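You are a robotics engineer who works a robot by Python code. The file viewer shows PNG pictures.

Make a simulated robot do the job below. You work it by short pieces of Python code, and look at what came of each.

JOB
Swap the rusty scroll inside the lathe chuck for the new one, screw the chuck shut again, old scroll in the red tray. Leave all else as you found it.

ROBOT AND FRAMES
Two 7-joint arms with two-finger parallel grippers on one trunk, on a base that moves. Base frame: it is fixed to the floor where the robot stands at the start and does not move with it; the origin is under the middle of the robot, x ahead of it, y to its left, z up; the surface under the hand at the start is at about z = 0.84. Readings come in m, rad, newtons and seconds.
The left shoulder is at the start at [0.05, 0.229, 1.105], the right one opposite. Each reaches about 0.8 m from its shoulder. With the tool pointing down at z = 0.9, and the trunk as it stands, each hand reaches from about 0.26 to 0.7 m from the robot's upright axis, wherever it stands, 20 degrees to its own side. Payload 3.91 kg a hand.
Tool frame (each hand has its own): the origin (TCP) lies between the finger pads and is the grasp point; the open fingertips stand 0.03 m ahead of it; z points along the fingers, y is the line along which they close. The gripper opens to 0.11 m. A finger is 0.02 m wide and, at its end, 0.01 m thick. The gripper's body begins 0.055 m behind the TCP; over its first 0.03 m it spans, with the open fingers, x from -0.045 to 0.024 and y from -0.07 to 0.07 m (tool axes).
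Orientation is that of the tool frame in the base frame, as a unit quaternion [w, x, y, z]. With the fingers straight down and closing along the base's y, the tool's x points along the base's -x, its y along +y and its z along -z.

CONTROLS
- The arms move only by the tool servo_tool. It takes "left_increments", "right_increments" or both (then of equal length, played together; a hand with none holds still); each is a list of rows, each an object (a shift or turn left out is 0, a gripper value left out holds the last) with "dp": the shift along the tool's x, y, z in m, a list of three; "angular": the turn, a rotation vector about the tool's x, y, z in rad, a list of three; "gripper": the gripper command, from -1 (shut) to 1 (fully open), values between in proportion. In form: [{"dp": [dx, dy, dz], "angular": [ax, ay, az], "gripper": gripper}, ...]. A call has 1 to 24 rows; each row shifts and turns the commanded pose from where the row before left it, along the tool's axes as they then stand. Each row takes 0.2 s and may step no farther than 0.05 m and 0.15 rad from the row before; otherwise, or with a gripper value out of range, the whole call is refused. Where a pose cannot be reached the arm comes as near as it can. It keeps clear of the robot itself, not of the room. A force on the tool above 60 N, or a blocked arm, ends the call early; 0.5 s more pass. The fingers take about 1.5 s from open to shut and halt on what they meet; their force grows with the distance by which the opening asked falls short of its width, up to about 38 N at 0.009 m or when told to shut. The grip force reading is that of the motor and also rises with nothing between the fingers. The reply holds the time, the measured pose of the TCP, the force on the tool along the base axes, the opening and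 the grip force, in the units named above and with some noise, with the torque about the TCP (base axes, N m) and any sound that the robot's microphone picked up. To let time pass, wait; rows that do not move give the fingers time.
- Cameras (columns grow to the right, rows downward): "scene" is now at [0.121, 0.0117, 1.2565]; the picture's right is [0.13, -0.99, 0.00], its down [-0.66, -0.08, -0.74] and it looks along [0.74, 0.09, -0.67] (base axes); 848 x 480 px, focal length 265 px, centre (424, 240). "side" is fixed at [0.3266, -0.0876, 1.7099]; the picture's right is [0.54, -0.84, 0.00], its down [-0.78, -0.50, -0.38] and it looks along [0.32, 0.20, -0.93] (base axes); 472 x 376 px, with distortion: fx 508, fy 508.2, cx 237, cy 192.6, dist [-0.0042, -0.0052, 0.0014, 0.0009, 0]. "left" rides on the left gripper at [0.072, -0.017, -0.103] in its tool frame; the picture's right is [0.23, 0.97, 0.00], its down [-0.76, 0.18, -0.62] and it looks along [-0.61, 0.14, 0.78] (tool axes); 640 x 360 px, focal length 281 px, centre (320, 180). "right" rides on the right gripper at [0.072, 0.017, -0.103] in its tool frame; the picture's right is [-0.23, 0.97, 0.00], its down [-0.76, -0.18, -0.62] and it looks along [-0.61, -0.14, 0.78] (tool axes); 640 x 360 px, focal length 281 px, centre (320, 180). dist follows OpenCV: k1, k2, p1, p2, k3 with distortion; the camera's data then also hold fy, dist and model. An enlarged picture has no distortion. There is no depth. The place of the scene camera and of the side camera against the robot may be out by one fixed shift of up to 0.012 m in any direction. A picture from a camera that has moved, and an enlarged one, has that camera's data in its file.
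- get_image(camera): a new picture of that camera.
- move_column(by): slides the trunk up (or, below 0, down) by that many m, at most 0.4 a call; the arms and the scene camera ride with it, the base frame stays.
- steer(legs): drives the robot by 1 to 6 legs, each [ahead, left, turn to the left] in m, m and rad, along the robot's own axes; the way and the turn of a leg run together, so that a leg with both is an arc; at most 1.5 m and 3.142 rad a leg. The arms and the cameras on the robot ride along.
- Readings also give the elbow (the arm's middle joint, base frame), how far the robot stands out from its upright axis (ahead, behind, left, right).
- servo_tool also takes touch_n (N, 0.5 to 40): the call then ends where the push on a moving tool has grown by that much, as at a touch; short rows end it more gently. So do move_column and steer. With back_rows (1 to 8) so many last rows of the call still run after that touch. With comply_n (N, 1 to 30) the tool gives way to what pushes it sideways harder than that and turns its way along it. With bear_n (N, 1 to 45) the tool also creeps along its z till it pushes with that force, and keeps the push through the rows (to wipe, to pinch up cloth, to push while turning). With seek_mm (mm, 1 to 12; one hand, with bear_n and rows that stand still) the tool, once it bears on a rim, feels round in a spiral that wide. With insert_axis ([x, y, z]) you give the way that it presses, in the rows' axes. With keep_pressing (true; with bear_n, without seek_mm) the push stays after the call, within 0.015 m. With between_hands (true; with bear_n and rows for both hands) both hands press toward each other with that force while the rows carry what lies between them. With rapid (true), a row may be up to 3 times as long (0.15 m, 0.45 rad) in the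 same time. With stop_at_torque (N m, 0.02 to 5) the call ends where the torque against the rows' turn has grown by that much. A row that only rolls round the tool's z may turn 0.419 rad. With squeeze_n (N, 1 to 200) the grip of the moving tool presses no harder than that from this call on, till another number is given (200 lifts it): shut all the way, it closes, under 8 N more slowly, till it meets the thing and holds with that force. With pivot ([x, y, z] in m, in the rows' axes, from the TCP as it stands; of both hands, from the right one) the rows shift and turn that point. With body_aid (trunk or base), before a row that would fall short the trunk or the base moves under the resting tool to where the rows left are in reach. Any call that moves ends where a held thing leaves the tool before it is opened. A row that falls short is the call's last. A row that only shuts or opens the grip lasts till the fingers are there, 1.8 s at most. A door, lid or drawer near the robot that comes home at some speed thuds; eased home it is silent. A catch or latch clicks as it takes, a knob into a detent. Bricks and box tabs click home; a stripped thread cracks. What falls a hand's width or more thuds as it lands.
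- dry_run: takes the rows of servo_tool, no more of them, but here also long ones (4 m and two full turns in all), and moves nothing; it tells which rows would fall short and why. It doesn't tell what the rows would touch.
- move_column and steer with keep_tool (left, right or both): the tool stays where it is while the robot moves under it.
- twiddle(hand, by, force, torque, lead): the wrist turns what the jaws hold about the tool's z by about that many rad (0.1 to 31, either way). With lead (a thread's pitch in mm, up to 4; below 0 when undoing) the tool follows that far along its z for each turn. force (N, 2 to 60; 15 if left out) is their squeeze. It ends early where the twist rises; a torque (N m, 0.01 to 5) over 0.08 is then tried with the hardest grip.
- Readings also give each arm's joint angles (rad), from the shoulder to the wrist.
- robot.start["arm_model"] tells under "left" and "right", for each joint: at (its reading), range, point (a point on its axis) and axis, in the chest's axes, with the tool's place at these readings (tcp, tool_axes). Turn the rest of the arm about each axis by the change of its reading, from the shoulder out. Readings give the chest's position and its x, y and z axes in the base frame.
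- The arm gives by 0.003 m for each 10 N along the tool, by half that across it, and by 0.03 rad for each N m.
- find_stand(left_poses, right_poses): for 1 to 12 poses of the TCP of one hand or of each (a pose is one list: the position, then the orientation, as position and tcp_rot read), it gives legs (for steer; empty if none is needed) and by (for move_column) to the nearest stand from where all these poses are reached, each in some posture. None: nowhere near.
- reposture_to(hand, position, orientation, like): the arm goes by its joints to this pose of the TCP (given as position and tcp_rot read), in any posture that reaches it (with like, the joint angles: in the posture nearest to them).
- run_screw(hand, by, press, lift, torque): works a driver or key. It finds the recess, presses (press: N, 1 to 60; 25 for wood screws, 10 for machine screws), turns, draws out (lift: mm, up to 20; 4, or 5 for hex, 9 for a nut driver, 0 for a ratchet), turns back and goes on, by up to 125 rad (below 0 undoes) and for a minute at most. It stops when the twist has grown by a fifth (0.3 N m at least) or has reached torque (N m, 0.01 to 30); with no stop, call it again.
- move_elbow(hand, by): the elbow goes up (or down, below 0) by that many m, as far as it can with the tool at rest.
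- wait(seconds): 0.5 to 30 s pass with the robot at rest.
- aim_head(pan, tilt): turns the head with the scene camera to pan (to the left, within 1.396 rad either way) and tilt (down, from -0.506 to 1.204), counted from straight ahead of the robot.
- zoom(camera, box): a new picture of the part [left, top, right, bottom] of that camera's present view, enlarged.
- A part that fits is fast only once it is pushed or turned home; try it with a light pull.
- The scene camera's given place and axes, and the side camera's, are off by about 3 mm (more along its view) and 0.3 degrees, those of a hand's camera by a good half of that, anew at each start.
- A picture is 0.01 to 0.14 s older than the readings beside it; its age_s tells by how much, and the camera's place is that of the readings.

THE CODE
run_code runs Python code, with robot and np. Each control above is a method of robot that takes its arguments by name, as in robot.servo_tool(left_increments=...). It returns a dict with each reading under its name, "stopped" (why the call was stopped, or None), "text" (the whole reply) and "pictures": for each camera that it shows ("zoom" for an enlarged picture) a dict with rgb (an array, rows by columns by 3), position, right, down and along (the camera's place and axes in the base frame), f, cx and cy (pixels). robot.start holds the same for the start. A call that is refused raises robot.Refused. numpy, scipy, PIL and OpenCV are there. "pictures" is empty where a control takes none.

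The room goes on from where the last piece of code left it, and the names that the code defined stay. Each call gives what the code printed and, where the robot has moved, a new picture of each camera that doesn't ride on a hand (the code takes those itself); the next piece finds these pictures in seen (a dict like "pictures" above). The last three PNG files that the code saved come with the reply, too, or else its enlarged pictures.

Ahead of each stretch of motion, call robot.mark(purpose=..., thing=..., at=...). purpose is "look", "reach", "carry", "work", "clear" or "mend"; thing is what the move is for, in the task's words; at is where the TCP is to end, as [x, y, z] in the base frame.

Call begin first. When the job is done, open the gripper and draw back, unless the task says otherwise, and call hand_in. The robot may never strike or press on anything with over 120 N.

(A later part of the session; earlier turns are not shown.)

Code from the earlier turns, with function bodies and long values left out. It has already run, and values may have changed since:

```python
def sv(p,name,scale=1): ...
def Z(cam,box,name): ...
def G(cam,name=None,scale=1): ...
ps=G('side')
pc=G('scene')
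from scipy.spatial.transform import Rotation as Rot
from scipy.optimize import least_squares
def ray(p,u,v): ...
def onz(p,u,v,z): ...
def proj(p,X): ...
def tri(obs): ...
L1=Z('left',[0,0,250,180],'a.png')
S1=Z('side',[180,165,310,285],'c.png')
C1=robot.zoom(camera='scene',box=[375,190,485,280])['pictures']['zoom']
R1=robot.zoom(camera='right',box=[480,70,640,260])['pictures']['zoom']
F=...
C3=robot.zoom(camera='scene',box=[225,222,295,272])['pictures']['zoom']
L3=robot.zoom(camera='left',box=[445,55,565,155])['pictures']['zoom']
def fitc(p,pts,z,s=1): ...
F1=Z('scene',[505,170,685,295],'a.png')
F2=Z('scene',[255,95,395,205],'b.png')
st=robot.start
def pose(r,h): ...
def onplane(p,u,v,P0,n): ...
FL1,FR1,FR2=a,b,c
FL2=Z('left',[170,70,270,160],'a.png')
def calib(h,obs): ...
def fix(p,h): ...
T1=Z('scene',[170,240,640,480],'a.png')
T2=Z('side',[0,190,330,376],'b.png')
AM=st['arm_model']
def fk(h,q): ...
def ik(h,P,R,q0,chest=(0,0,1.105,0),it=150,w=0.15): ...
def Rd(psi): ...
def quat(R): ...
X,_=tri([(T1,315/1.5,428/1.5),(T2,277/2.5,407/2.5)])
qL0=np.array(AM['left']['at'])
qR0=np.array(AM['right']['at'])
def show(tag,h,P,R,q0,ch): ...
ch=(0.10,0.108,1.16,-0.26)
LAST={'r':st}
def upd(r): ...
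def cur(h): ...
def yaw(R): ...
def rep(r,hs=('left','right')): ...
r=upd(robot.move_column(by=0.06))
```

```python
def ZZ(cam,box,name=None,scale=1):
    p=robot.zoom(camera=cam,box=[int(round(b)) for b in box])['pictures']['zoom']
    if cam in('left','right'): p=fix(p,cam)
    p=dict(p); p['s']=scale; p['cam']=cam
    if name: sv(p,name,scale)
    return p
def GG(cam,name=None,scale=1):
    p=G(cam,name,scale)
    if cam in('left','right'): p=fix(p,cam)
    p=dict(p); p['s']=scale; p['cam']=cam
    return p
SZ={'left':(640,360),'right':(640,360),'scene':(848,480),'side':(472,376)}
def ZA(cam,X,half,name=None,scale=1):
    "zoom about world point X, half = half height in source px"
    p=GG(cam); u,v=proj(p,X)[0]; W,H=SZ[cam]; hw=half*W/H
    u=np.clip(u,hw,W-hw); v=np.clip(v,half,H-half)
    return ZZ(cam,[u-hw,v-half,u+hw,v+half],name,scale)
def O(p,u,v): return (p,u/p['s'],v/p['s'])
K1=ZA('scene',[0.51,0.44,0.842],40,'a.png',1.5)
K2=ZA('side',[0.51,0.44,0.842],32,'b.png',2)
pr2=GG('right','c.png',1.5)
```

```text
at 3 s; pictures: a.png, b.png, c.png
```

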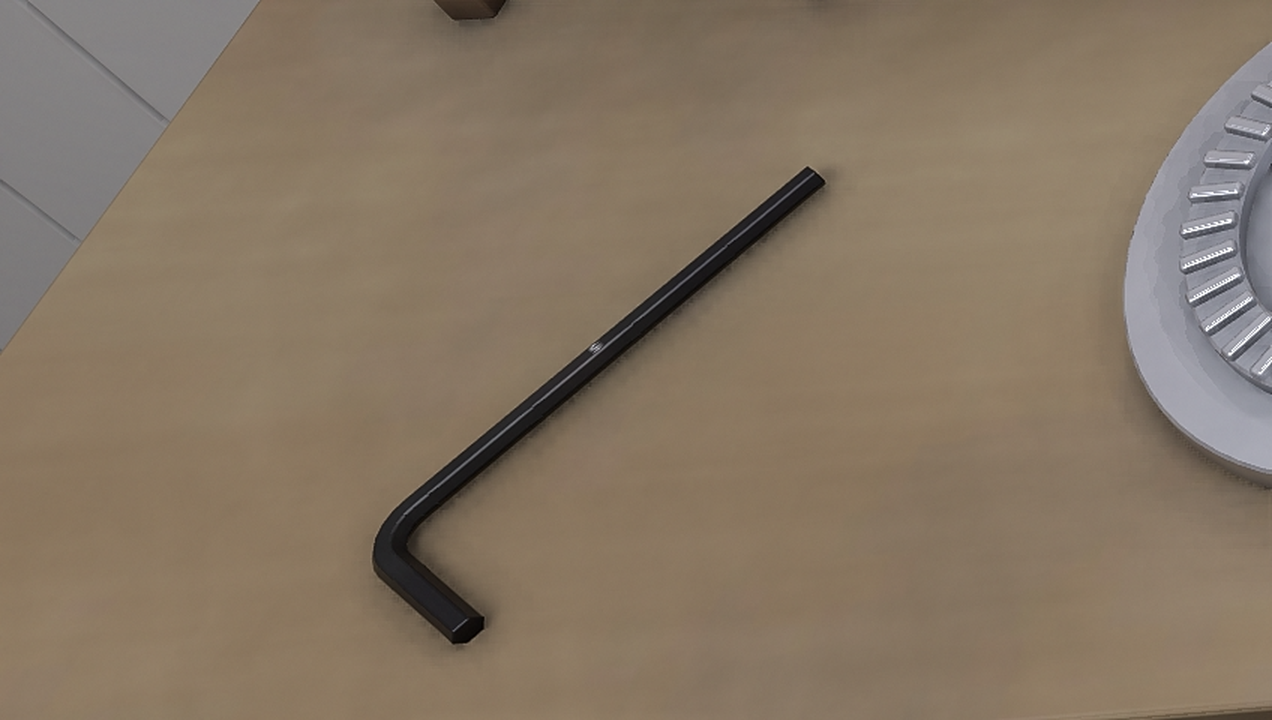

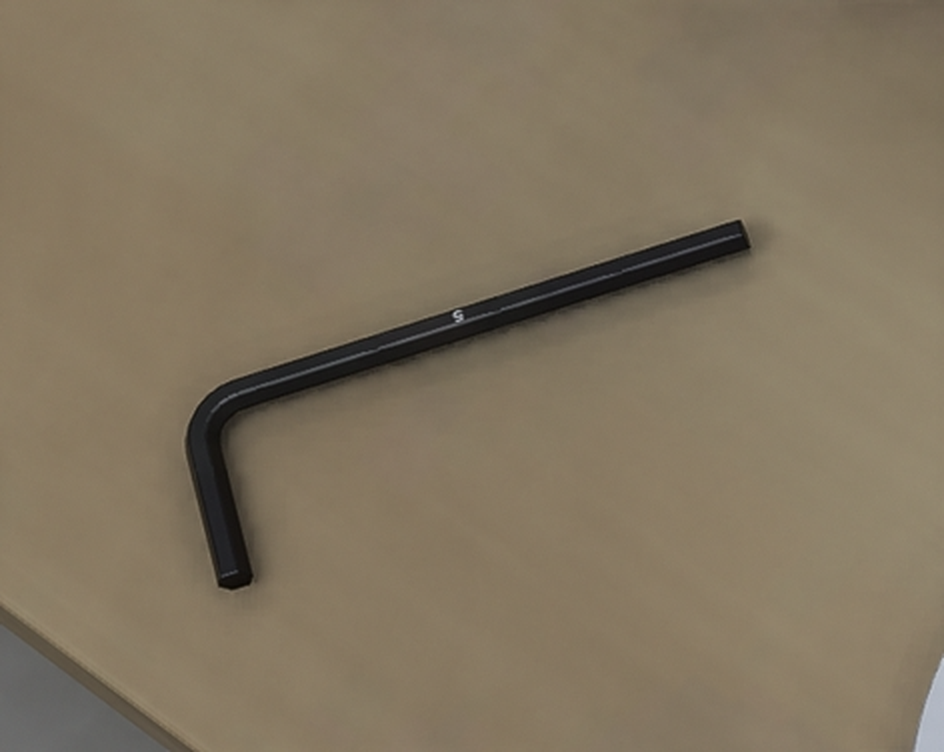

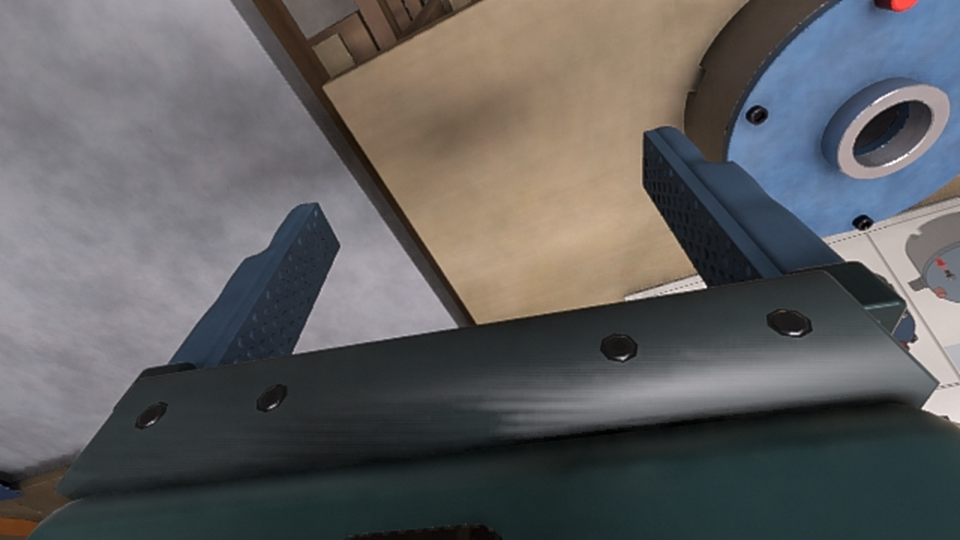

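```python
C5=ZA('scene',[0.557,0.056,0.90],45,'a.png',1.5)
R2=ZZ('right',[400,0,640,170],'b.png',2)
S2=ZA('side',[0.525,0.276,0.85],40,'c.png',2)
```

```text
at 3 s; pictures: a.png, b.png, c.png
```

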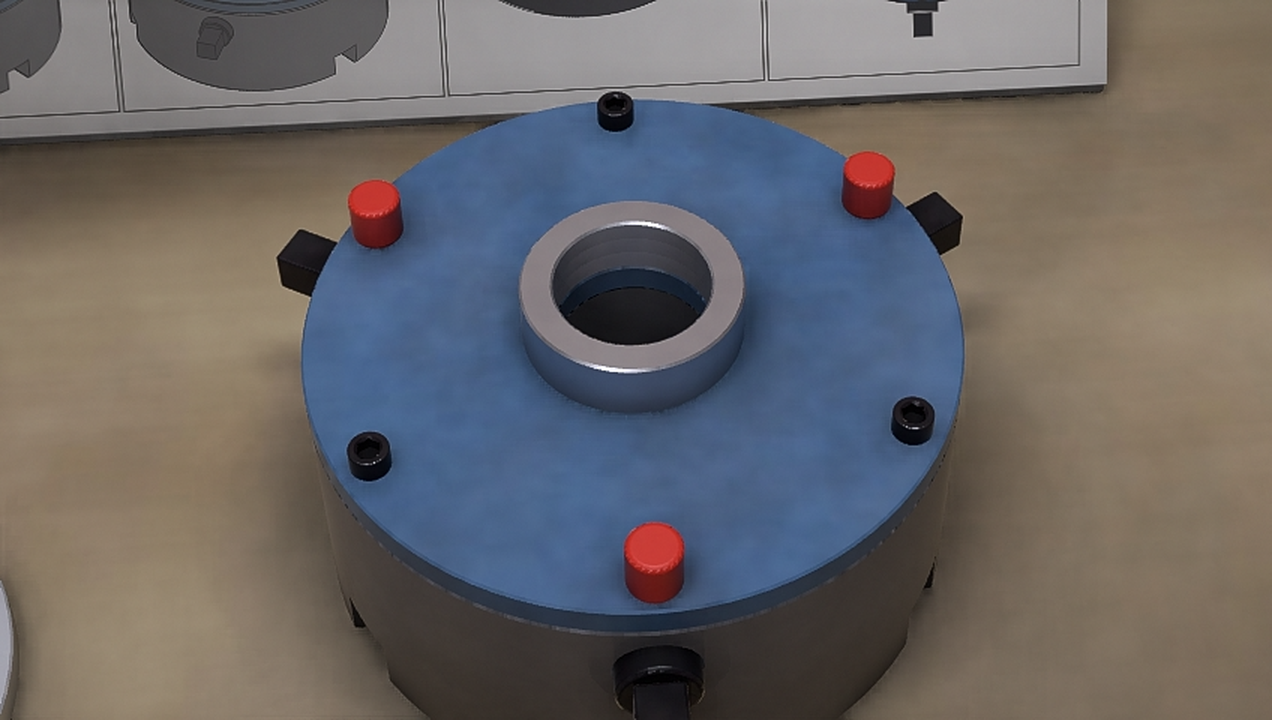

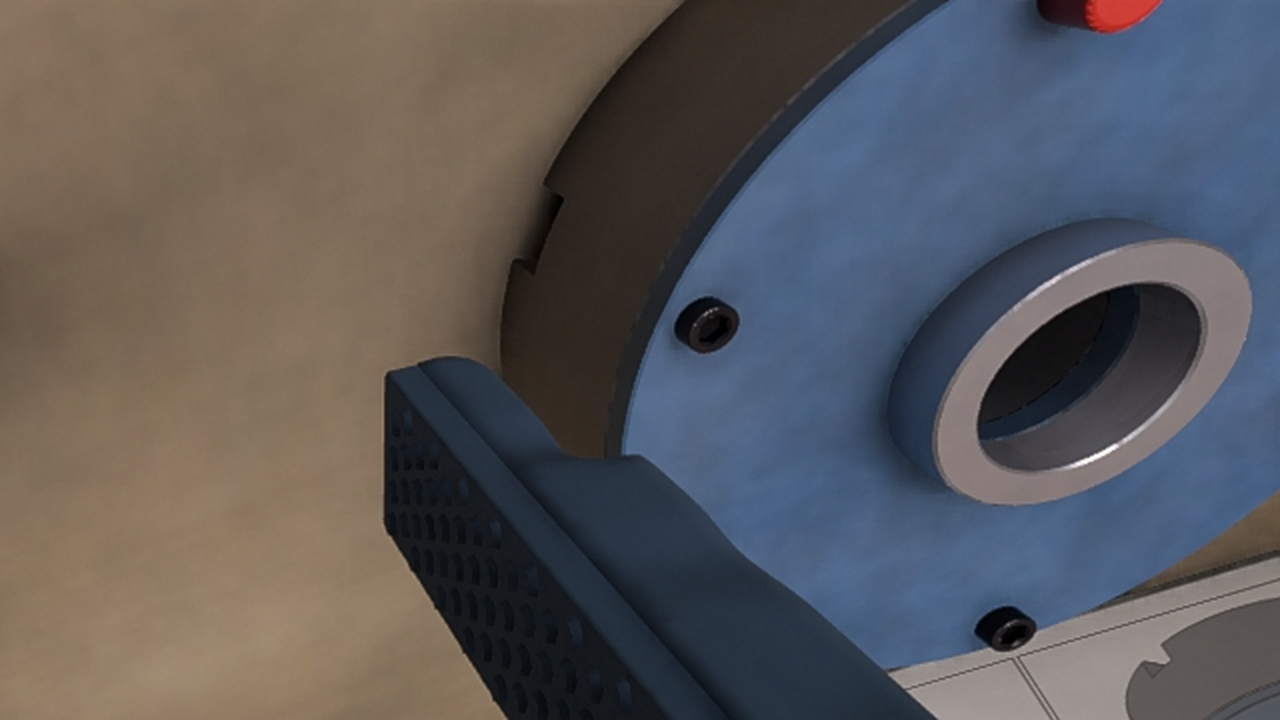

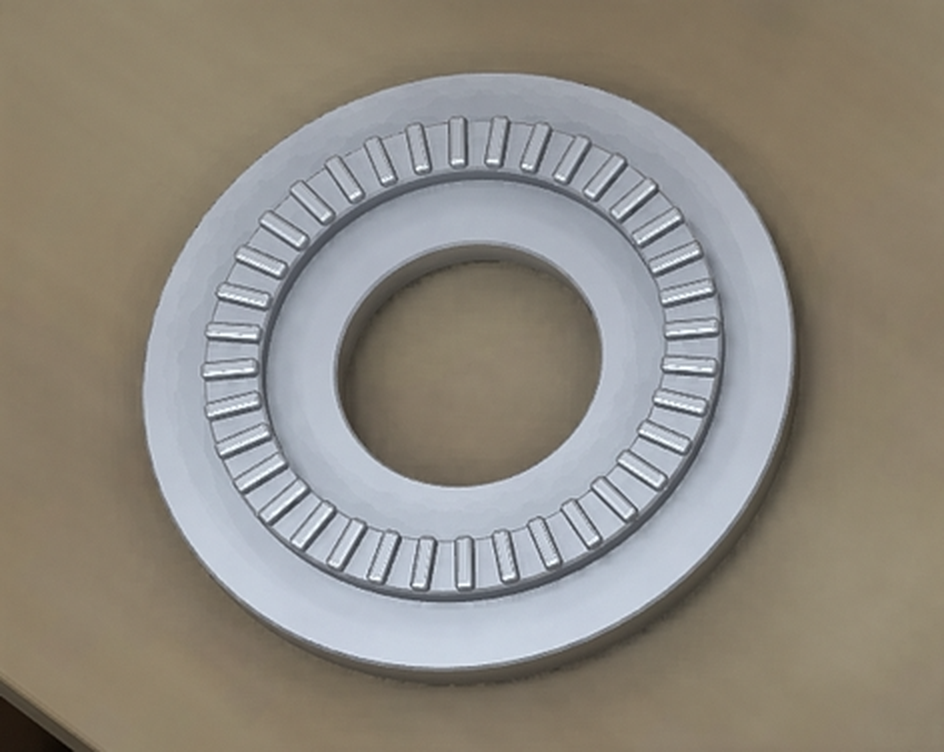

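```python
def W(p,cam,s):
    q=dict(fix(p,cam) if cam in('left','right') else p); q['s']=s; q['cam']=cam; return q
C1w,S1w,L1w,R1w=W(C1,'scene',1.5),W(S1,'side',2.5),W(L1,'left',2),W(R1,'right',2)
C3w,L3w=W(C3,'scene',1.5),W(L3,'left',2)
OBS=[]
for k,v in F.items():
    for c,uv in zip((C1w,S1w,L1w),v):
        if uv and k!='hub': OBS.append((c,k,uv))
OBS+=[(R1w,'pinA',(1240,326)),(R2,'s2',(713,327)),(R2,'s3',(1013,632))]
OBS+=[(C5,k,uv) for k,uv in dict(pinA=(655,545),pinB=(869,168),pinC=(375,197),s1=(369,447),s2=(913,411),s3=(615,103)).items()]
OBS+=[(C3w,'ks',(367,580)),(L3w,'ks',(847,120)),(K1,'ks',(468,630)),(K2,'ks',(236,580)),(C3w,'kl',(886,187)),(L3w,'kl',(335,615)),(K1,'kl',(817,177)),(K2,'kl',(744,235)),(C3w,'k5',(585,314)),(L3w,'k5',(619,462)),(K1,'k5',(596,347)),(K2,'k5',(458,316))]
hw=0.0104
for p,h,uv,X in [(FR1,'right',(412,99),(hw,.055,.03)),(FR1,'right',(409,303),(-hw,.055,.03)),(FR2,'right',(803,74),(hw,-.055,.03)),(FR2,'right',(882,226),(-hw,-.055,.03)),(FL1,'left',(516,152),(hw,.055,.03)),(FL1,'left',(442,284),(-hw,.055,.03)),(FL2,'left',(597,212),(hw,-.055,.03)),(FL2,'left',(598,484),(-hw,-.055,.03))]:
    OBS.append((W(p,h,2),('tool',X),uv))
F1w,F2w=W(F1,'scene',1.5),W(F2,'scene',1.5)
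for p,h,uv,X in [(F2w,'left',(450,632),(hw,.055,.03)),(F2w,'left',(485,595),(-hw,.055,.03)),(F2w,'left',(868,660),(hw,-.055,.03)),(F1w,'right',(258,613),(hw,.055,.03)),(F1w,'right',(751,659),(hw,-.055,.03)),(F1w,'right',(720,597),(-hw,-.055,.03))]:
    P,R=pose(st,h); OBS.append((p,('world',tuple(P+R@np.array(X))),uv))
ANG={'pinA':180,'pinB':-60,'pinC':60,'s1':120,'s2':240,'s3':0}
def chuckpt(c,k):
    a=np.radians(ANG[k])+c[2]; return np.array([c[0]+c[3]*np.cos(a),c[1]+c[3]*np.sin(a),c[4] if k[0]=='s' else c[5]])
CN=['scene','side','left','right']
def applyc(p,x,pn=None):
    A=np.c_[p['right'],p['down'],p['along']]; q=dict(p)
    q['position']=p['position']+A@x[:3]; A2=A@Rot.from_rotvec(x[3:6]).as_matrix()
    if pn is not None: q['position']=q['position']+pn[:3]; A2=Rot.from_rotvec(pn[3:]).as_matrix()@A2
    q['right'],q['down'],q['along']=A2.T; return q
CORR={c:np.zeros(6) for c in CN}
def BA(OBS,verbose=True):
    free=sorted({k for _,k,_ in OBS if isinstance(k,str) and k not in ANG})
    keyf=lambda p:(p['cam'],)+tuple(np.round(p['position'],4))
    groups=sorted({keyf(p) for p,_,_ in OBS if p['cam']!='side'})
    x0=np.r_[[0.557,0.056,-0.055,0.072,0.92,0.927],np.zeros(24),np.zeros(6*len(groups))]
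    for k in free: x0=np.r_[x0,tri([O(p,*uv) for p,kk,uv in OBS if kk==k])[0]]
    o=30+6*len(groups)
    def res(x,det=False):
        e=[];D=[]
        for p,k,uv in OBS:
            ci=CN.index(p['cam']); pn=None
            if p['cam']!='side' and not(isinstance(k,tuple) and k[0]=='tool'): g=groups.index(keyf(p)); pn=x[30+6*g:36+6*g]
            q=applyc(p,x[6+6*ci:12+6*ci],pn)
            if isinstance(k,tuple): X=p['Pt']+p['Rt']@np.array(k[1]) if k[0]=='tool' else np.array(k[1])
            elif k in ANG: X=chuckpt(x[:6],k)
            else: i=free.index(k); X=x[o+3*i:o+3*i+3]
            oo,d=ray(q,uv[0]/p['s'],uv[1]/p['s']); v=X-oo; v=v-d*(v@d)
            sg=0.0007 if (isinstance(k,tuple) and k[0]=='world') else 0.0003
            e+=list(v/sg); D.append((p['cam'],k if isinstance(k,str) else k[0],round(np.linalg.norm(v)*1000,2)))
        for ci,c in enumerate(CN):
            e+=list(x[6+6*ci:9+6*ci]/(0.007 if ci<2 else 0.003))+list(x[9+6*ci:12+6*ci]/(0.005 if ci<2 else 0.003))
        for g in range(len(groups)): e+=list(x[30+6*g:33+6*g]/0.0005)+list(x[33+6*g:36+6*g]/0.001)
        return D if det else np.array(e)
    s=least_squares(res,x0,x_scale=0.001,loss='soft_l1'); x=s.x
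    for ci,c in enumerate(CN): CORR[c]=x[6+6*ci:12+6*ci]
    pts={k:x[o+3*i:o+3*i+3] for i,k in enumerate(free)}
    if verbose:
        print('chuck',x[:6],'deg',np.degrees(x[2]))
        for c in CN: print(c,np.round(CORR[c][:3]*1000,1),np.round(np.degrees(CORR[c][3:]),2))
        print(pts); print('big res',[d for d in res(x,True) if d[2]>0.5])
    return x[:6],pts
CH,PT=BA(OBS)
def Cc(p): return applyc(p,CORR[p['cam']])
def OC(p,u,v): return (Cc(p),u/p['s'],v/p['s'])
def OZ(p,u,v,z): return onz(Cc(p),u/p['s'],v/p['s'],z)
def PJ(p,X): return proj(Cc(p),X)*p['s']
```

```text
chuck [ 0.5584  0.054  -0.0591  0.072   0.9178  0.9246] deg -3.3856635922522362
scene [0.2 2.6 5. ] [0.23 0.22 0.29]
side [1.  1.1 5.6] [-0.02  0.06  0.01]
left [-0.1 -0.1  0. ] [-0.09  0.06 -0.07]
right [-0.3  0.3 -0.3] [ 0.06  0.12 -0.  ]
{'k5': array([0.5173, 0.4442, 0.8426]), 'kl': array([0.5552, 0.4162, 0.8395]), 'ks': array([0.4617, 0.4448, 0.8399])}
big res [('right', 'tool', np.float64(0.77)), ('right', 'tool', np.float64(0.97)), ('left', 'tool', np.float64(1.11)), ('left', 'tool', np.float64(0.87)), ('left', 'tool', np.float64(0.75)), ('scene', 'world', np.float64(1.21)), ('scene', 'world', np.float64(1.23)), ('scene', 'world', np.float64(0.87)), ('scene', 'world', np.float64(1.62))]
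at 3 s; pictures: none, as the robot has not moved
```

```python
from scipy.ndimage import gaussian_filter1d
from scipy.spatial.transform import Slerp
def gcmd(gap): return float(np.clip(gap/0.055-1,-1,1))
def dense(P0,R0,wps,vmax,wmax,blend):
    Ps=[np.array(P0,float)];Rs=[R0];S=[0.]
    for P,R in wps:
        P=Ps[-1] if P is None else np.array(P,float); R=Rs[-1] if R is None else R
        a=Rot.from_matrix(Rs[-1].T@R).magnitude()
        S.append(S[-1]+max(np.linalg.norm(P-Ps[-1])/vmax,a/wmax,1e-3)); Ps.append(P);Rs.append(R)
    S=np.array(S); m=600; s=np.linspace(0,S[-1],m)
    Pd=np.stack([np.interp(s,S,np.array(Ps)[:,i]) for i in range(3)],1)
    Q=Slerp(S,Rot.from_matrix(np.array(Rs)))(np.clip(s,0,S[-1])).as_quat()
    for i in range(1,m):
        if Q[i]@Q[i-1]<0: Q[i]*=-1
    if len(wps)>1 and blend>0:
        sg=min(blend/S[-1]*m,m/8); k=int(4*sg)+1
        def sm(A):
            B=np.r_[2*A[0]-A[k:0:-1],A,2*A[-1]-A[-2:-k-2:-1]]; return gaussian_filter1d(B,sg,axis=0)[k:k+m]
        Pd=sm(Pd);Q=sm(Q)
    return S[-1],Pd,Q/np.linalg.norm(Q,axis=1,keepdims=True)
def nrows(L,ease=True): return max(1,int(np.ceil(L+(1.5 if ease and L>1 else 0))))
def plan(h,wps,vmax=0.04,wmax=0.14,blend=0.7,n=None,grip=None,start=None,ease=True):
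    P0,R0=start if start is not None else cur(h)
    L,Pd,Q=dense(P0,R0,wps,vmax,wmax,blend)
    n=n or nrows(L,ease)
    v=np.ones(n)
    if ease and n>=4: v[[0,-1]]=0.45; v[[1,-2]]=0.82
    elif ease and n==3: v[[0,-1]]=0.6
    u=np.cumsum(v)/v.sum(); idx=u*(len(Pd)-1); ar=np.arange(len(Pd))
    rows=[];P,R=np.array(P0),R0
    for j,t in enumerate(idx):
        Pn=np.array([np.interp(t,ar,Pd[:,i]) for i in range(3)]); Rn=Rot.from_quat([np.interp(t,ar,Q[:,i]) for i in range(4)]).as_matrix()
        row={'dp':[float(x) for x in R.T@(Pn-P)],'angular':[float(x) for x in Rot.from_matrix(R.T@Rn).as_rotvec()]}
        if grip is not None:
            g,frac=grip if isinstance(grip,tuple) else (grip,0)
            if j>=int(frac*n): row['gripper']=gcmd(g)
        rows.append(row);P,R=Pn,Rn
    return rows
def run(L=None,R=None,quiet=False,**kw):
    if L and R:
        n=max(len(L),len(R)); L=L+[{}]*(n-len(L)); R=R+[{}]*(n-len(R))
    n=len(L or R); k=int(np.ceil(n/24)); m=int(np.ceil(n/k))
    for i in range(0,n,m):
        a={}
        if L: a['left_increments']=L[i:i+m]
        if R: a['right_increments']=R[i:i+m]
        r=upd(robot.servo_tool(**a,**kw))
        if r['stopped']: break
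    if not quiet: rep(r,[h for h,x in(('left',L),('right',R)) if x])
    extra=[l for l in r['text'].split('\n') if l.split(':')[0] not in KN]
    if extra: print('  >>',extra)
    return r
KN={l.split(':')[0] for l in st['text'].split('\n')}
def dry(L=None,R=None):
    a={}
    if L: a['left_increments']=L[:24]
    if R: a['right_increments']=R[:24]
    t=robot.dry_run(**a)['text']; print('dry:',t); return t
def go(h,wps,vmax=0.04,wmax=0.14,blend=0.7,n=None,grip=None,ease=True,**kw):
    rows=plan(h,wps,vmax,wmax,blend,n,grip,ease=ease)
    return run(**{'L' if h=='left' else 'R':rows},**kw)
ku=np.array([np.cos(np.radians(-36.5)),np.sin(np.radians(-36.5)),0])
KG=PT['kl']-ku*0.019
rows=plan('left',[([KG[0],KG[1],0.915],Rd(143.5))],grip=0.03); print(len(rows),KG)
t=dry(L=rows)
```

```text
22 [0.5399 0.4275 0.8395]
dry: every row is in reach
at 3 s; pictures: scene, side
```

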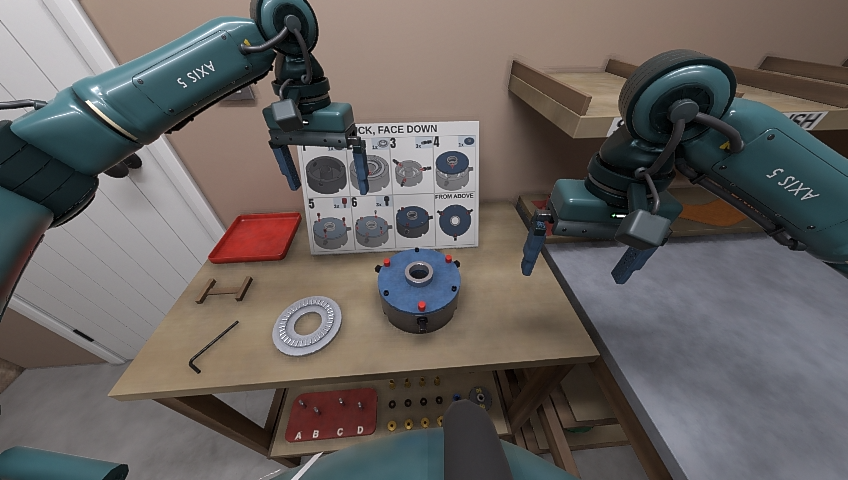

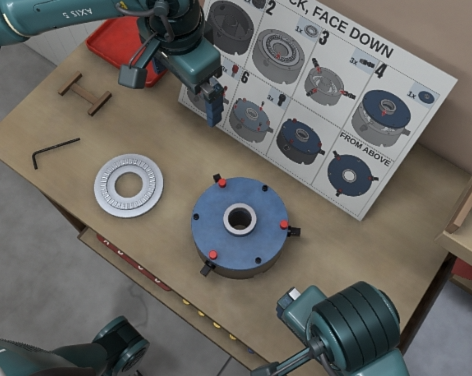

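```python
ch=(0.102,0.110,1.162,-0.26)
qk,_,_=ik('left',[0.54,0.4275,0.871],Rd(143.5),np.r_[LAST['r']['left_joint angles'][:6],0.1],ch)
qR=np.array(LAST['r']['right_joint angles'])
def hand_frames(K,al,be,ga,sgn=-1):
    al,be,ga=np.radians([al,be,ga])
    t=np.array([np.cos(al)*np.cos(be),np.sin(al)*np.cos(be),-np.sin(be)])
    z=np.array([0,0,-1.]); z=z-t*(z@t); z/=np.linalg.norm(z); z=Rot.from_rotvec(t*ga).apply(z)
    RL=np.c_[t,np.cross(z,t),z]; PL=np.array(K)-z*0.0273
    yR=sgn*z; RR=np.c_[np.cross(yR,t),yR,t]; PR=PL+RL@np.array([-0.058,0,0.0273])
    return PL,RL,PR,RR
def track(h,P0,R0,P1,R1,q,n=5):
    sl=Slerp([0,1],Rot.from_matrix([R0,R1])); tot=0;worst=0;m6=9
    for s in np.linspace(0,1,n+1)[1:]:
        q2,ep,er=ik(h,P0+(P1-P0)*s,sl(s).as_matrix(),q,ch); tot+=np.abs(q2-q).sum(); q=q2; worst=max(worst,ep*100+er*20); m6=min(m6,abs(q[5]))
    return q,tot,worst,m6
PR0,RR0=cur('right')
for al in (20,40,60):
  for be in (20,40):
    for ga in (-25,0,25):
        PL,RL,PR,RR=hand_frames([0.50,0.17,1.03],al,be,ga)
        ql,tl,wl,_=track('left',np.array([0.54,0.4275,0.871]),Rd(143.5),PL,RL,qk,3); qr,tr,wr,m6=track('right',PR0,RR0,PR,RR,qR,3)
        print(al,be,ga,'L',np.round(ql,1),'%.1f %.1f'%(tl,wl),'R',np.round(qr,1),'%.1f %.1f'%(tr,wr),'ang %.0f %.0f'%(np.degrees(Rot.from_matrix(RL@Rd(143.5).T).magnitude()),np.degrees(Rot.from_matrix(RR@RR0.T).magnitude())))
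```

```text
20 20 -25 L [ 1.6  1.2 -1.4  2.1 -1.1  1.3  1.6] 3.4 0.0 R [ 1.7 -0.  -1.8  2.3 -2.8  1.6 -0.1] 6.1 0.0 ang 68 75
20 20 0 L [ 1.7  0.9 -1.5  1.9 -1.1  1.7  1.7] 4.1 0.0 R [ 1.7 -0.  -1.8  2.3 -2.8  1.6  0.3] 6.8 0.0 ang 60 87
20 20 25 L [ 1.7  0.6 -1.6  1.7 -1.   2.   1.7] 5.0 0.0 R [ 1.7 -0.  -1.8  2.3 -2.8  1.6  0.7] 7.6 0.0 ang 60 102
20 40 -25 L [ 1.5  1.2 -1.4  1.9 -0.8  1.3  1.5] 3.6 0.0 R [ 1.6  0.  -1.5  2.1 -2.4  1.6 -0.5] 4.3 0.0 ang 79 58
20 40 0 L [ 1.6  0.9 -1.5  1.7 -0.8  1.7  1.5] 4.2 0.0 R [ 1.5 -0.  -1.4  2.1 -2.4  1.6 -0.1] 4.6 0.0 ang 68 73
20 40 25 L [ 1.8  0.6 -1.8  1.5 -0.8  2.   1.4] 5.2 0.0 R [ 1.6  0.  -1.5  2.1 -2.4  1.6  0.4] 5.3 0.0 ang 65 92
40 20 -25 L [ 1.6  1.2 -1.4  2.3 -1.3  1.2  2.1] 3.8 0.0 R [ 1.   0.3 -1.3  2.3 -2.8  1.2 -1.1] 4.4 1.0 ang 86 71
40 20 0 L [ 1.7  0.9 -1.4  2.  -1.1  1.6  2. ] 4.2 0.0 R [ 1.   0.3 -1.3  2.3 -2.8  1.2 -0.7] 4.9 1.0 ang 79 77
40 20 25 L [ 1.7  0.7 -1.6  1.7 -1.   1.9  2. ] 5.0 0.0 R [ 1.   0.3 -1.3  2.3 -2.8  1.2 -0.2] 5.4 1.0 ang 78 90
40 40 -25 L [ 1.5  1.3 -1.5  2.1 -1.   1.1  1.8] 3.8 0.0 R [ 1.4  0.2 -1.3  2.2 -2.3  1.3 -1. ] 3.4 0.0 ang 95 51
40 40 0 L [ 1.6  1.  -1.5  1.8 -0.9  1.5  1.8] 4.2 0.0 R [ 1.3  0.2 -1.3  2.2 -2.4  1.4 -0.6] 3.8 0.0 ang 85 60
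40 40 25 L [ 1.6  0.7 -1.6  1.5 -0.8  1.9  1.8] 4.9 0.0 R [ 1.3  0.2 -1.3  2.2 -2.4  1.4 -0.2] 4.3 0.0 ang 80 77
60 20 -25 L [ 1.6  1.2 -1.4  2.4 -1.6  1.2  2.6] 4.4 0.0 R [ 0.8  0.4 -1.   2.2 -2.3  0.9 -1.8] 3.3 0.0 ang 105 71
60 20 0 L [ 1.8  1.  -1.5  2.1 -1.2  1.4  2.4] 4.5 0.0 R [ 0.7  0.3 -0.9  2.2 -2.3  1.  -1.4] 3.6 0.0 ang 98 71
60 20 25 L [ 1.7  0.8 -1.6  1.7 -0.9  1.8  2.3] 5.0 0.0 R [ 0.7  0.3 -0.9  2.2 -2.3  1.  -1. ] 4.0 0.0 ang 96 79
60 40 -25 L [ 1.5  1.4 -1.4  2.3 -1.3  0.9  2.3] 4.3 0.0 R [ 1.1  0.2 -1.1  2.1 -2.1  1.3 -1.7] 2.4 0.0 ang 112 51
60 40 0 L [ 1.6  1.2 -1.5  2.  -0.9  1.3  2.1] 4.2 0.0 R [ 1.1  0.2 -1.1  2.1 -2.1  1.3 -1.2] 2.8 0.0 ang 103 52
60 40 25 L [ 1.6  0.9 -1.6  1.7 -0.7  1.7  2. ] 4.8 0.0 R [ 1.1  0.2 -1.   2.1 -2.1  1.3 -0.8] 3.2 0.0 ang 96 63
at 3 s; pictures: none, as the robot has not moved
```

```python
robot.mark(purpose='reach',thing='hex key',at=[float(KG[0]),float(KG[1]),0.868])
r=run(L=rows)
a=GG('left','a.png',1.5)
b=ZA('left',PT['k5'],55,'b.png',2)
print(PJ(b,[PT['kl'],PT['k5'],PT['ks']]))
```

```text
t 7.9 stopped None
  left [0.537  0.4265 0.9161] yaw 143.4 z [ 0.0013 -0.0025 -1.    ] F [0.2, 0.3, 0.0] M [-0.02, 0.03, 0.05] gap 0.0307 gf 0.0 q [ 1.32  1.57 -1.53  2.05 -1.67  1.38  0.11]
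  >> ["left joints allow a turn about the tool's z of: [2.967, -2.793]"]
[[741.3473 -87.2726]
 [639.8226 355.4101]
 [819.6859 699.2945]]
at 8 s; pictures: scene, side, a.png, b.png
```

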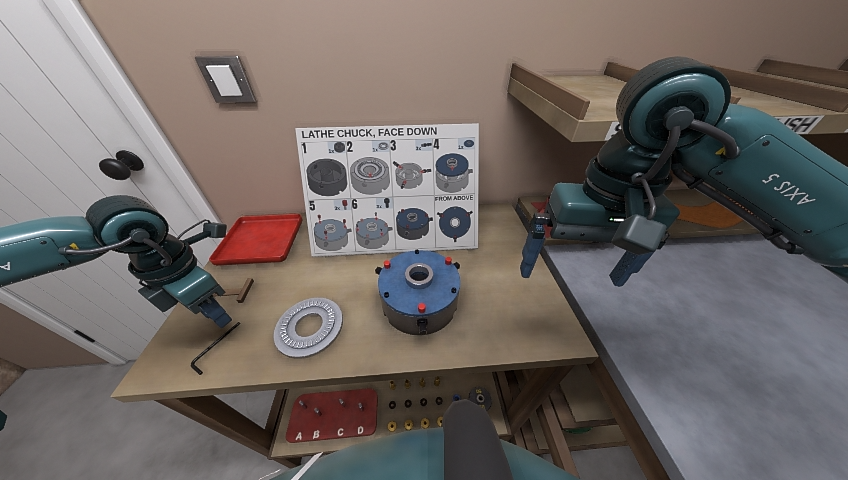

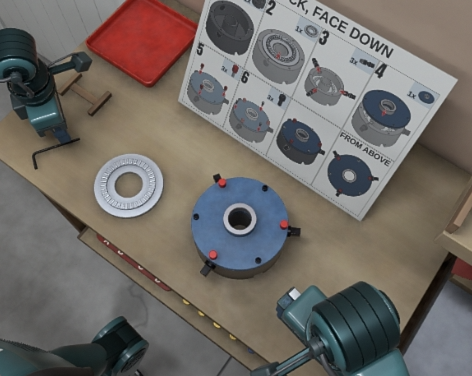

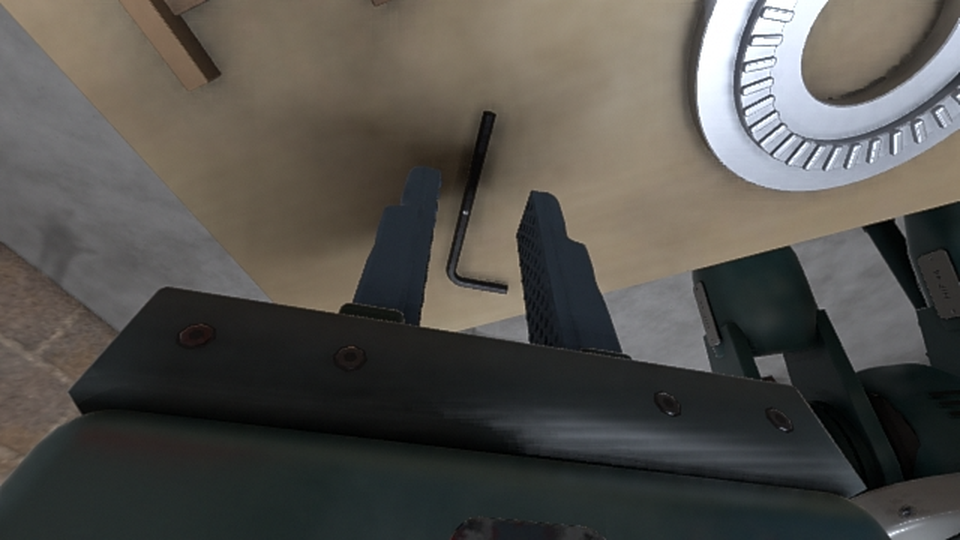

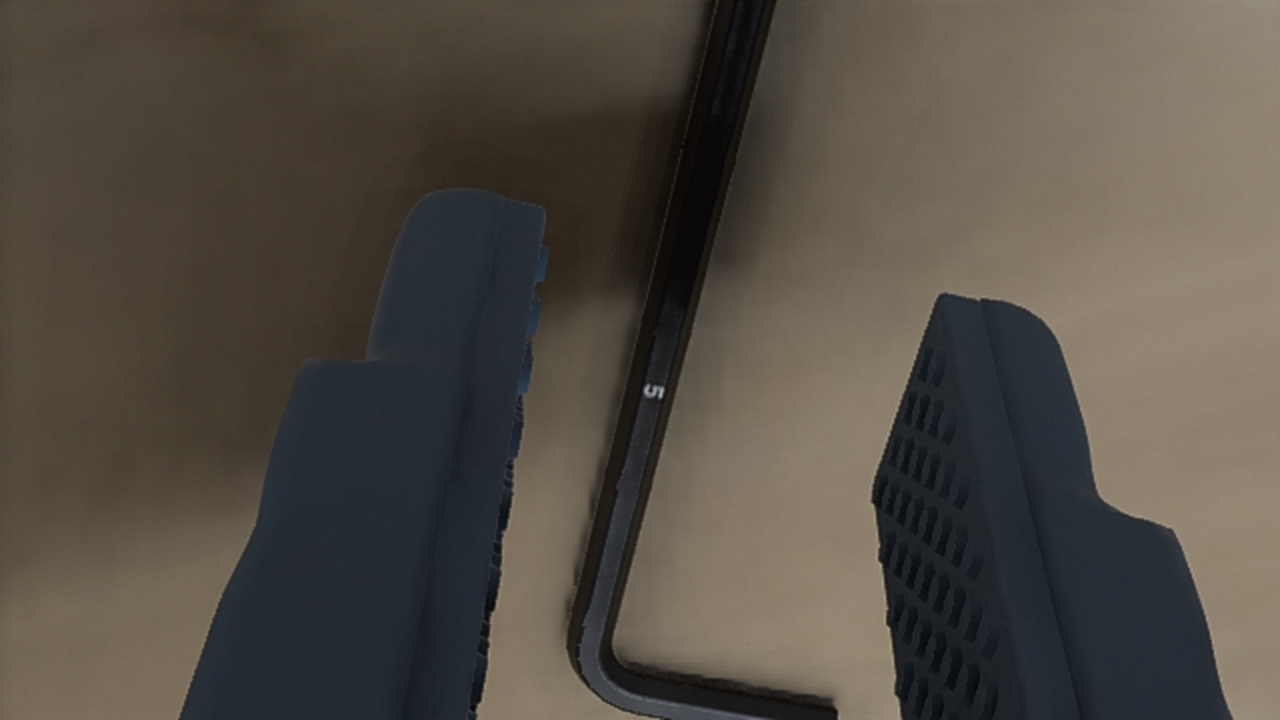

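```python
K3=ZZ('left',[230,60,440,210],'a.png',2)
print(PJ(K3,[PT['kl'],PT['k5'],PT['ks']]))
print(K3['Pt'],cur('left')[0])
```

```text
[[587.1747  41.6401]
 [512.7232 366.2741]
 [644.623  618.456 ]]
[0.5371 0.4262 0.9166] [0.537  0.4265 0.9161]
at 8 s; pictures: a.png
```

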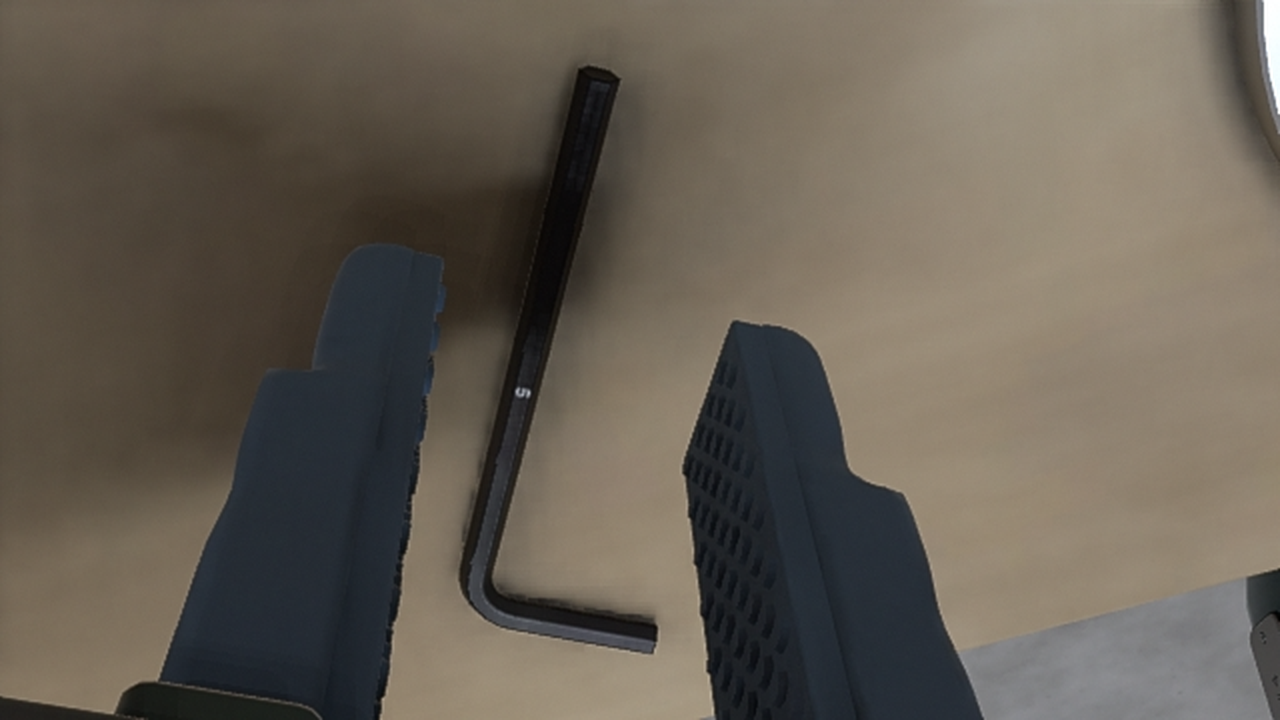

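```python
OBS+=[(K3,'kl',(599,74)),(K3,'k5',(522,393)),(K3,'ks',(656,638))]
for uv,X in [((444,258),(hw,-.01535,.03)),((734,320),(hw,.01535,.03)),((683,468),(-hw,.01535,.03))]:
    OBS.append((K3,('tool',X),uv))
CH,PT=BA(OBS)
d=PT['kl']-PT['k5']; print(np.degrees(np.arctan2(d[1],d[0])))
a=OZ(K3,599,74,PT['kl'][2]);b=OZ(K3,482,540,PT['kl'][2]);d=a-b; print(a,b,np.degrees(np.arctan2(d[1],d[0])))
```

```text
chuck [ 0.5575  0.0542 -0.0571  0.0719  0.9184  0.9251] deg -3.2723084517964014
scene [1.3 2.9 4.9] [0.24 0.07 0.27]
side [1.4 1.1 5.8] [-0.05 -0.02 -0.12]
left [-0.3 -0.5 -0.3] [-0.03  0.15 -0.12]
right [-0.6  0.3 -0.3] [ 0.07  0.2  -0.03]
{'k5': array([0.5152, 0.4432, 0.8444]), 'kl': array([0.553 , 0.4153, 0.8414]), 'ks': array([0.4597, 0.4435, 0.8418])}
big res [('right', 'tool', np.float64(0.7)), ('right', 'tool', np.float64(0.95)), ('left', 'tool', np.float64(1.07)), ('left', 'tool', np.float64(1.28)), ('scene', 'world', np.float64(1.34)), ('scene', 'world', np.float64(1.19)), ('scene', 'world', np.float64(0.76)), ('scene', 'world', np.float64(1.51)), ('left', 'tool', np.float64(0.91)), ('left', 'tool', np.float64(0.54)), ('left', 'tool', np.float64(0.68))]
-36.52583754441201
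[0.552  0.4158 0.8414] [0.4899 0.4623 0.8414] -36.82089380763562
at 8 s; pictures: none, as the robot has not moved
```

```python
KG=np.array([0.5372,0.4268,0])
r=go('left',[([KG[0],KG[1],0.8735],Rd(143.4))],vmax=0.015,grip=0.016)
r=run(L=[{'dp':[0,0,0.0007]}]*10,touch_n=2.5)
```

```text
t 9.3 stopped None
  left [0.5397 0.4279 0.8719] yaw 143.4 z [ 0.0013 -0.0025 -1.    ] F [-0.6, 0.4, -0.7] M [0.01, -0.01, -0.01] gap 0.0153 gf 0.1 q [ 1.24  1.53 -1.58  2.   -1.73  1.26  0.12]
  >> ["left joints allow a turn about the tool's z of: [2.967, -2.793]"]
t 11.2 stopped stopped in row 7 (left hand): the force on the tool changed by as much as was asked; the commanded pose now lies on the row's line, as far along as the tool got
  left [0.5389 0.428  0.8693] yaw 143.4 z [-0.0006 -0.0019 -1.    ] F [-0.3, 0.4, 0.7] M [0.0, 0.0, -0.02] gap 0.0153 gf 0.0 q [ 1.23  1.52 -1.59  2.   -1.74  1.25  0.12]
  >> ["left joints allow a turn about the tool's z of: [3.142, -2.793]", "stopped in row 7 (left hand): the force on the tool changed by as much as was asked; the commanded pose now lies on the row's line, as far along as the tool got"]
at 11 s; pictures: scene, side
```

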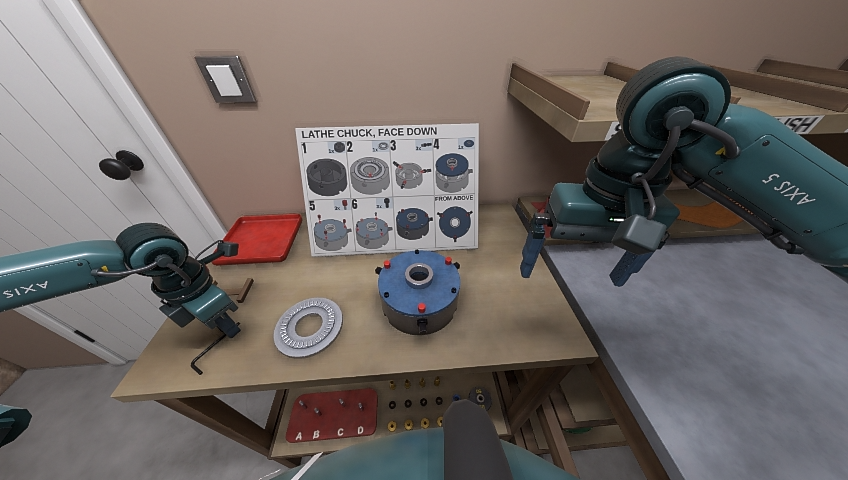

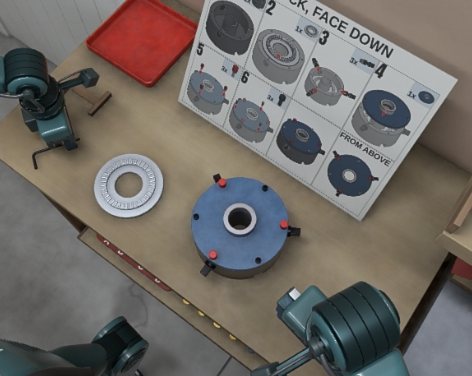

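```python
K4=ZZ('left',[230,80,450,230],'a.png',2)
print(PJ(K4,[PT['kl'],PT['k5'],PT['ks']]),K4['Pt'])
print(LAST['r']['text'])
```

```text
[[598.5749 129.1547]
 [502.576  491.7583]
 [656.5137 749.5364]] [0.5392 0.4269 0.871 ]
t: 11.2
left_position: [0.5389, 0.428, 0.8693]
left_tcp_rot: [0.001, 0.949, -0.314, 0.0]
left_wrist_force: [-0.3, 0.4, 0.7]
left_moment: [0.0, 0.0, -0.02]
left_finger_gap: 0.0153
left_grasp_force: 0.0
left_joint angles: [1.23, 1.525, -1.587, 1.998, -1.737, 1.253, 0.12]
left_elbow: [0.3221, 0.6084, 1.1552]
right_position: [0.4328, -0.1429, 1.0619]
right_tcp_rot: [0.0, 0.129, 0.992, 0.0]
right_wrist_force: [-0.4, 0.6, 0.7]
right_moment: [0.0, -0.03, 0.0]
right_finger_gap: 0.1101
right_grasp_force: 0.1
right_joint angles: [1.36, 0.705, -1.033, 2.046, -1.534, 1.998, -1.838]
right_elbow: [0.2818, -0.3682, 1.1252]
left joints allow a turn about the tool's z of: [3.142, -2.793]
trunk travel left (down, up): [-0.388, 0.115]
robot x, y, heading: [0.1062, 0.1088, -0.261]
stands out: [0.44, 0.295, 0.597, 0.487]
chest position: [0.1016, 0.1111, 1.1675]
chest axes: [[0.9665, -0.2565, 0.0], [0.2565, 0.9665, 0.0], [0.0, 0.0, 1.0]]
head pan, tilt: [0.127, 0.735]
stopped in row 7 (left hand): the force on the tool changed by as much as was asked; the commanded pose now lies on the row's line, as far along as the tool got
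at 11 s; pictures: a.png
```

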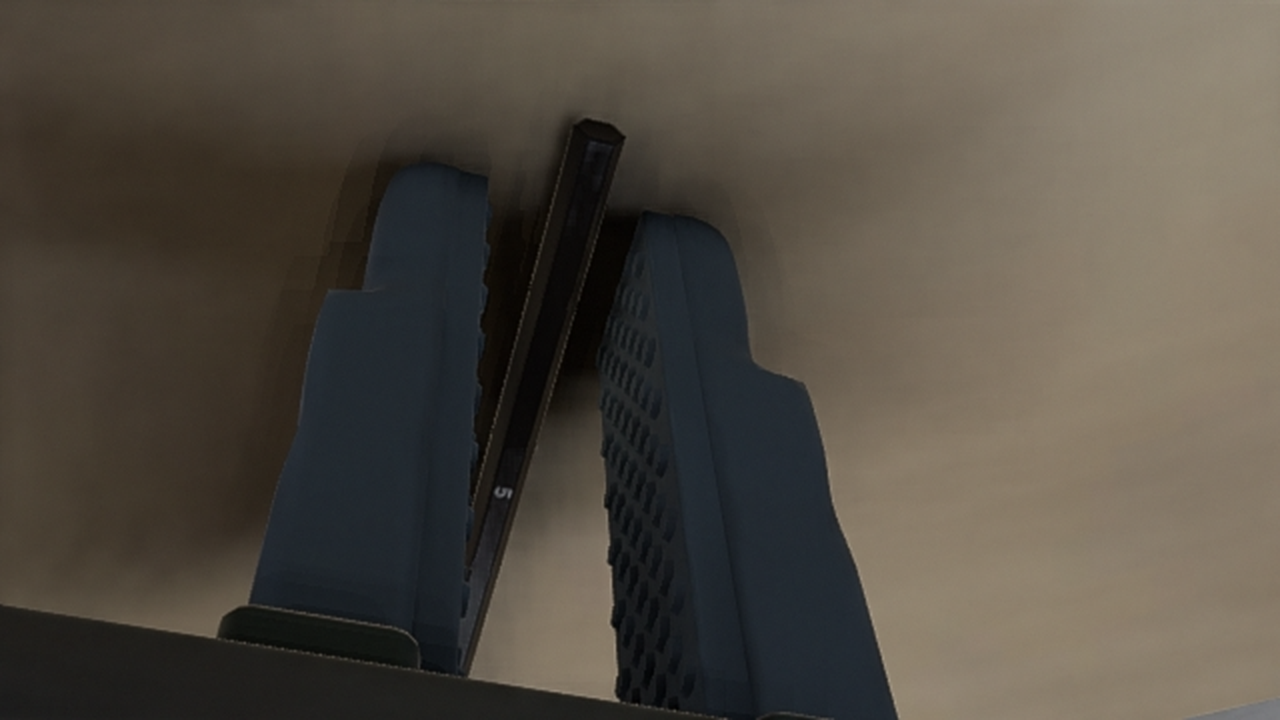

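```python
for i in range(2):
    r=upd(robot.wait(seconds=0.5)); p=GG('left'); q=GG('right'); print(r['left_position'],p['Pt'],r['left_wrist_force'],'|',r['right_position'],q['Pt'],r['chest position'])
```

```text
[0.539, 0.4281, 0.8694] [0.5392 0.4269 0.871 ] [0.0, 0.1, 0.1] | [0.4328, -0.1429, 1.0619] [ 0.4354 -0.1414  1.0608] [0.1016, 0.1111, 1.1676]
[0.539, 0.4282, 0.8694] [0.5393 0.427  0.871 ] [0.9, 0.1, -0.1] | [0.4328, -0.1429, 1.0619] [ 0.4353 -0.1414  1.0608] [0.1016, 0.1111, 1.1676]
at 12 s; pictures: scene, side
```

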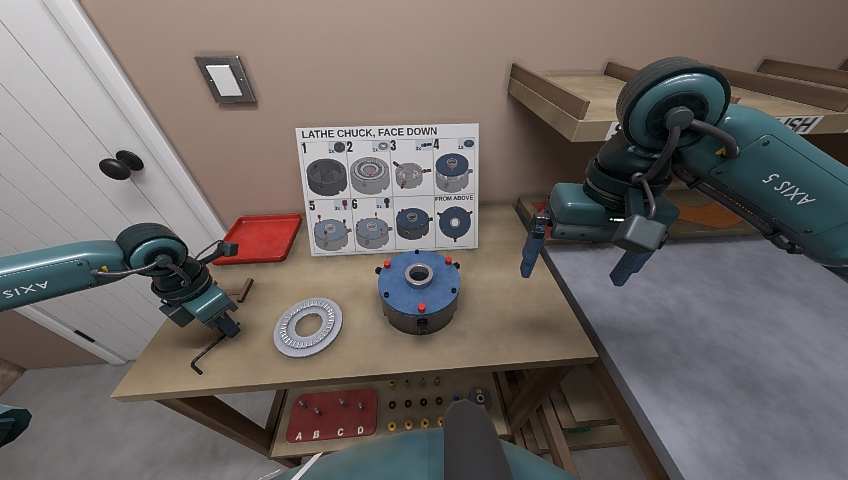

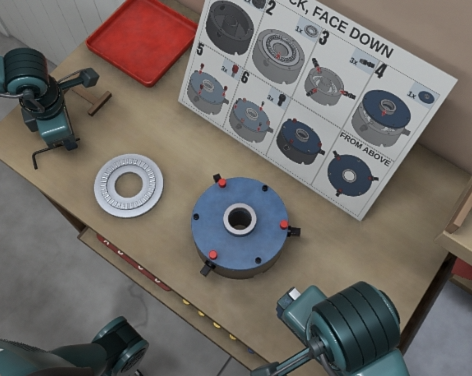

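```python
print(pr2['Pt'],R2['Pt'],q['Pt']); print(pr2['Rt'],q['Rt'])
R3=ZZ('right',[400,0,640,170],'a.png',2)
print(PJ(R2,[chuckpt(CH,'s2'),chuckpt(CH,'s3')]),PJ(R3,[chuckpt(CH,'s2'),chuckpt(CH,'s3')]))
C6=ZA('scene',[0.557,0.056,0.90],45,'b.png',1.5)
print(C5['position'],C6['position']);print(PJ(C6,[chuckpt(CH,k) for k in ANG]))
```

```text
[ 0.4351 -0.144   1.0615] [ 0.4351 -0.144   1.0615] [ 0.4353 -0.1414  1.0608]
[[-0.9664  0.257  -0.003 ]
 [ 0.2572  0.9664 -0.0003]
 [ 0.0028 -0.0009 -0.9999]] [[-0.9667  0.2558  0.    ]
 [ 0.2559  0.9667  0.0014]
 [ 0.0003  0.0014 -1.0001]]
[[ 720.8982  318.2722]
 [1020.3603  625.073 ]] [[ 705.8567  323.2055]
 [1005.3176  628.3581]]
[0.2219 0.0908 1.3138] [0.2216 0.0908 1.3195]
[[653.1022 543.4225]
 [866.0067 167.0052]
 [374.9402 196.1906]
 [369.9613 445.5328]
 [910.0414 409.8063]
 [614.2626 101.8484]]
at 12 s; pictures: a.png, b.png
```

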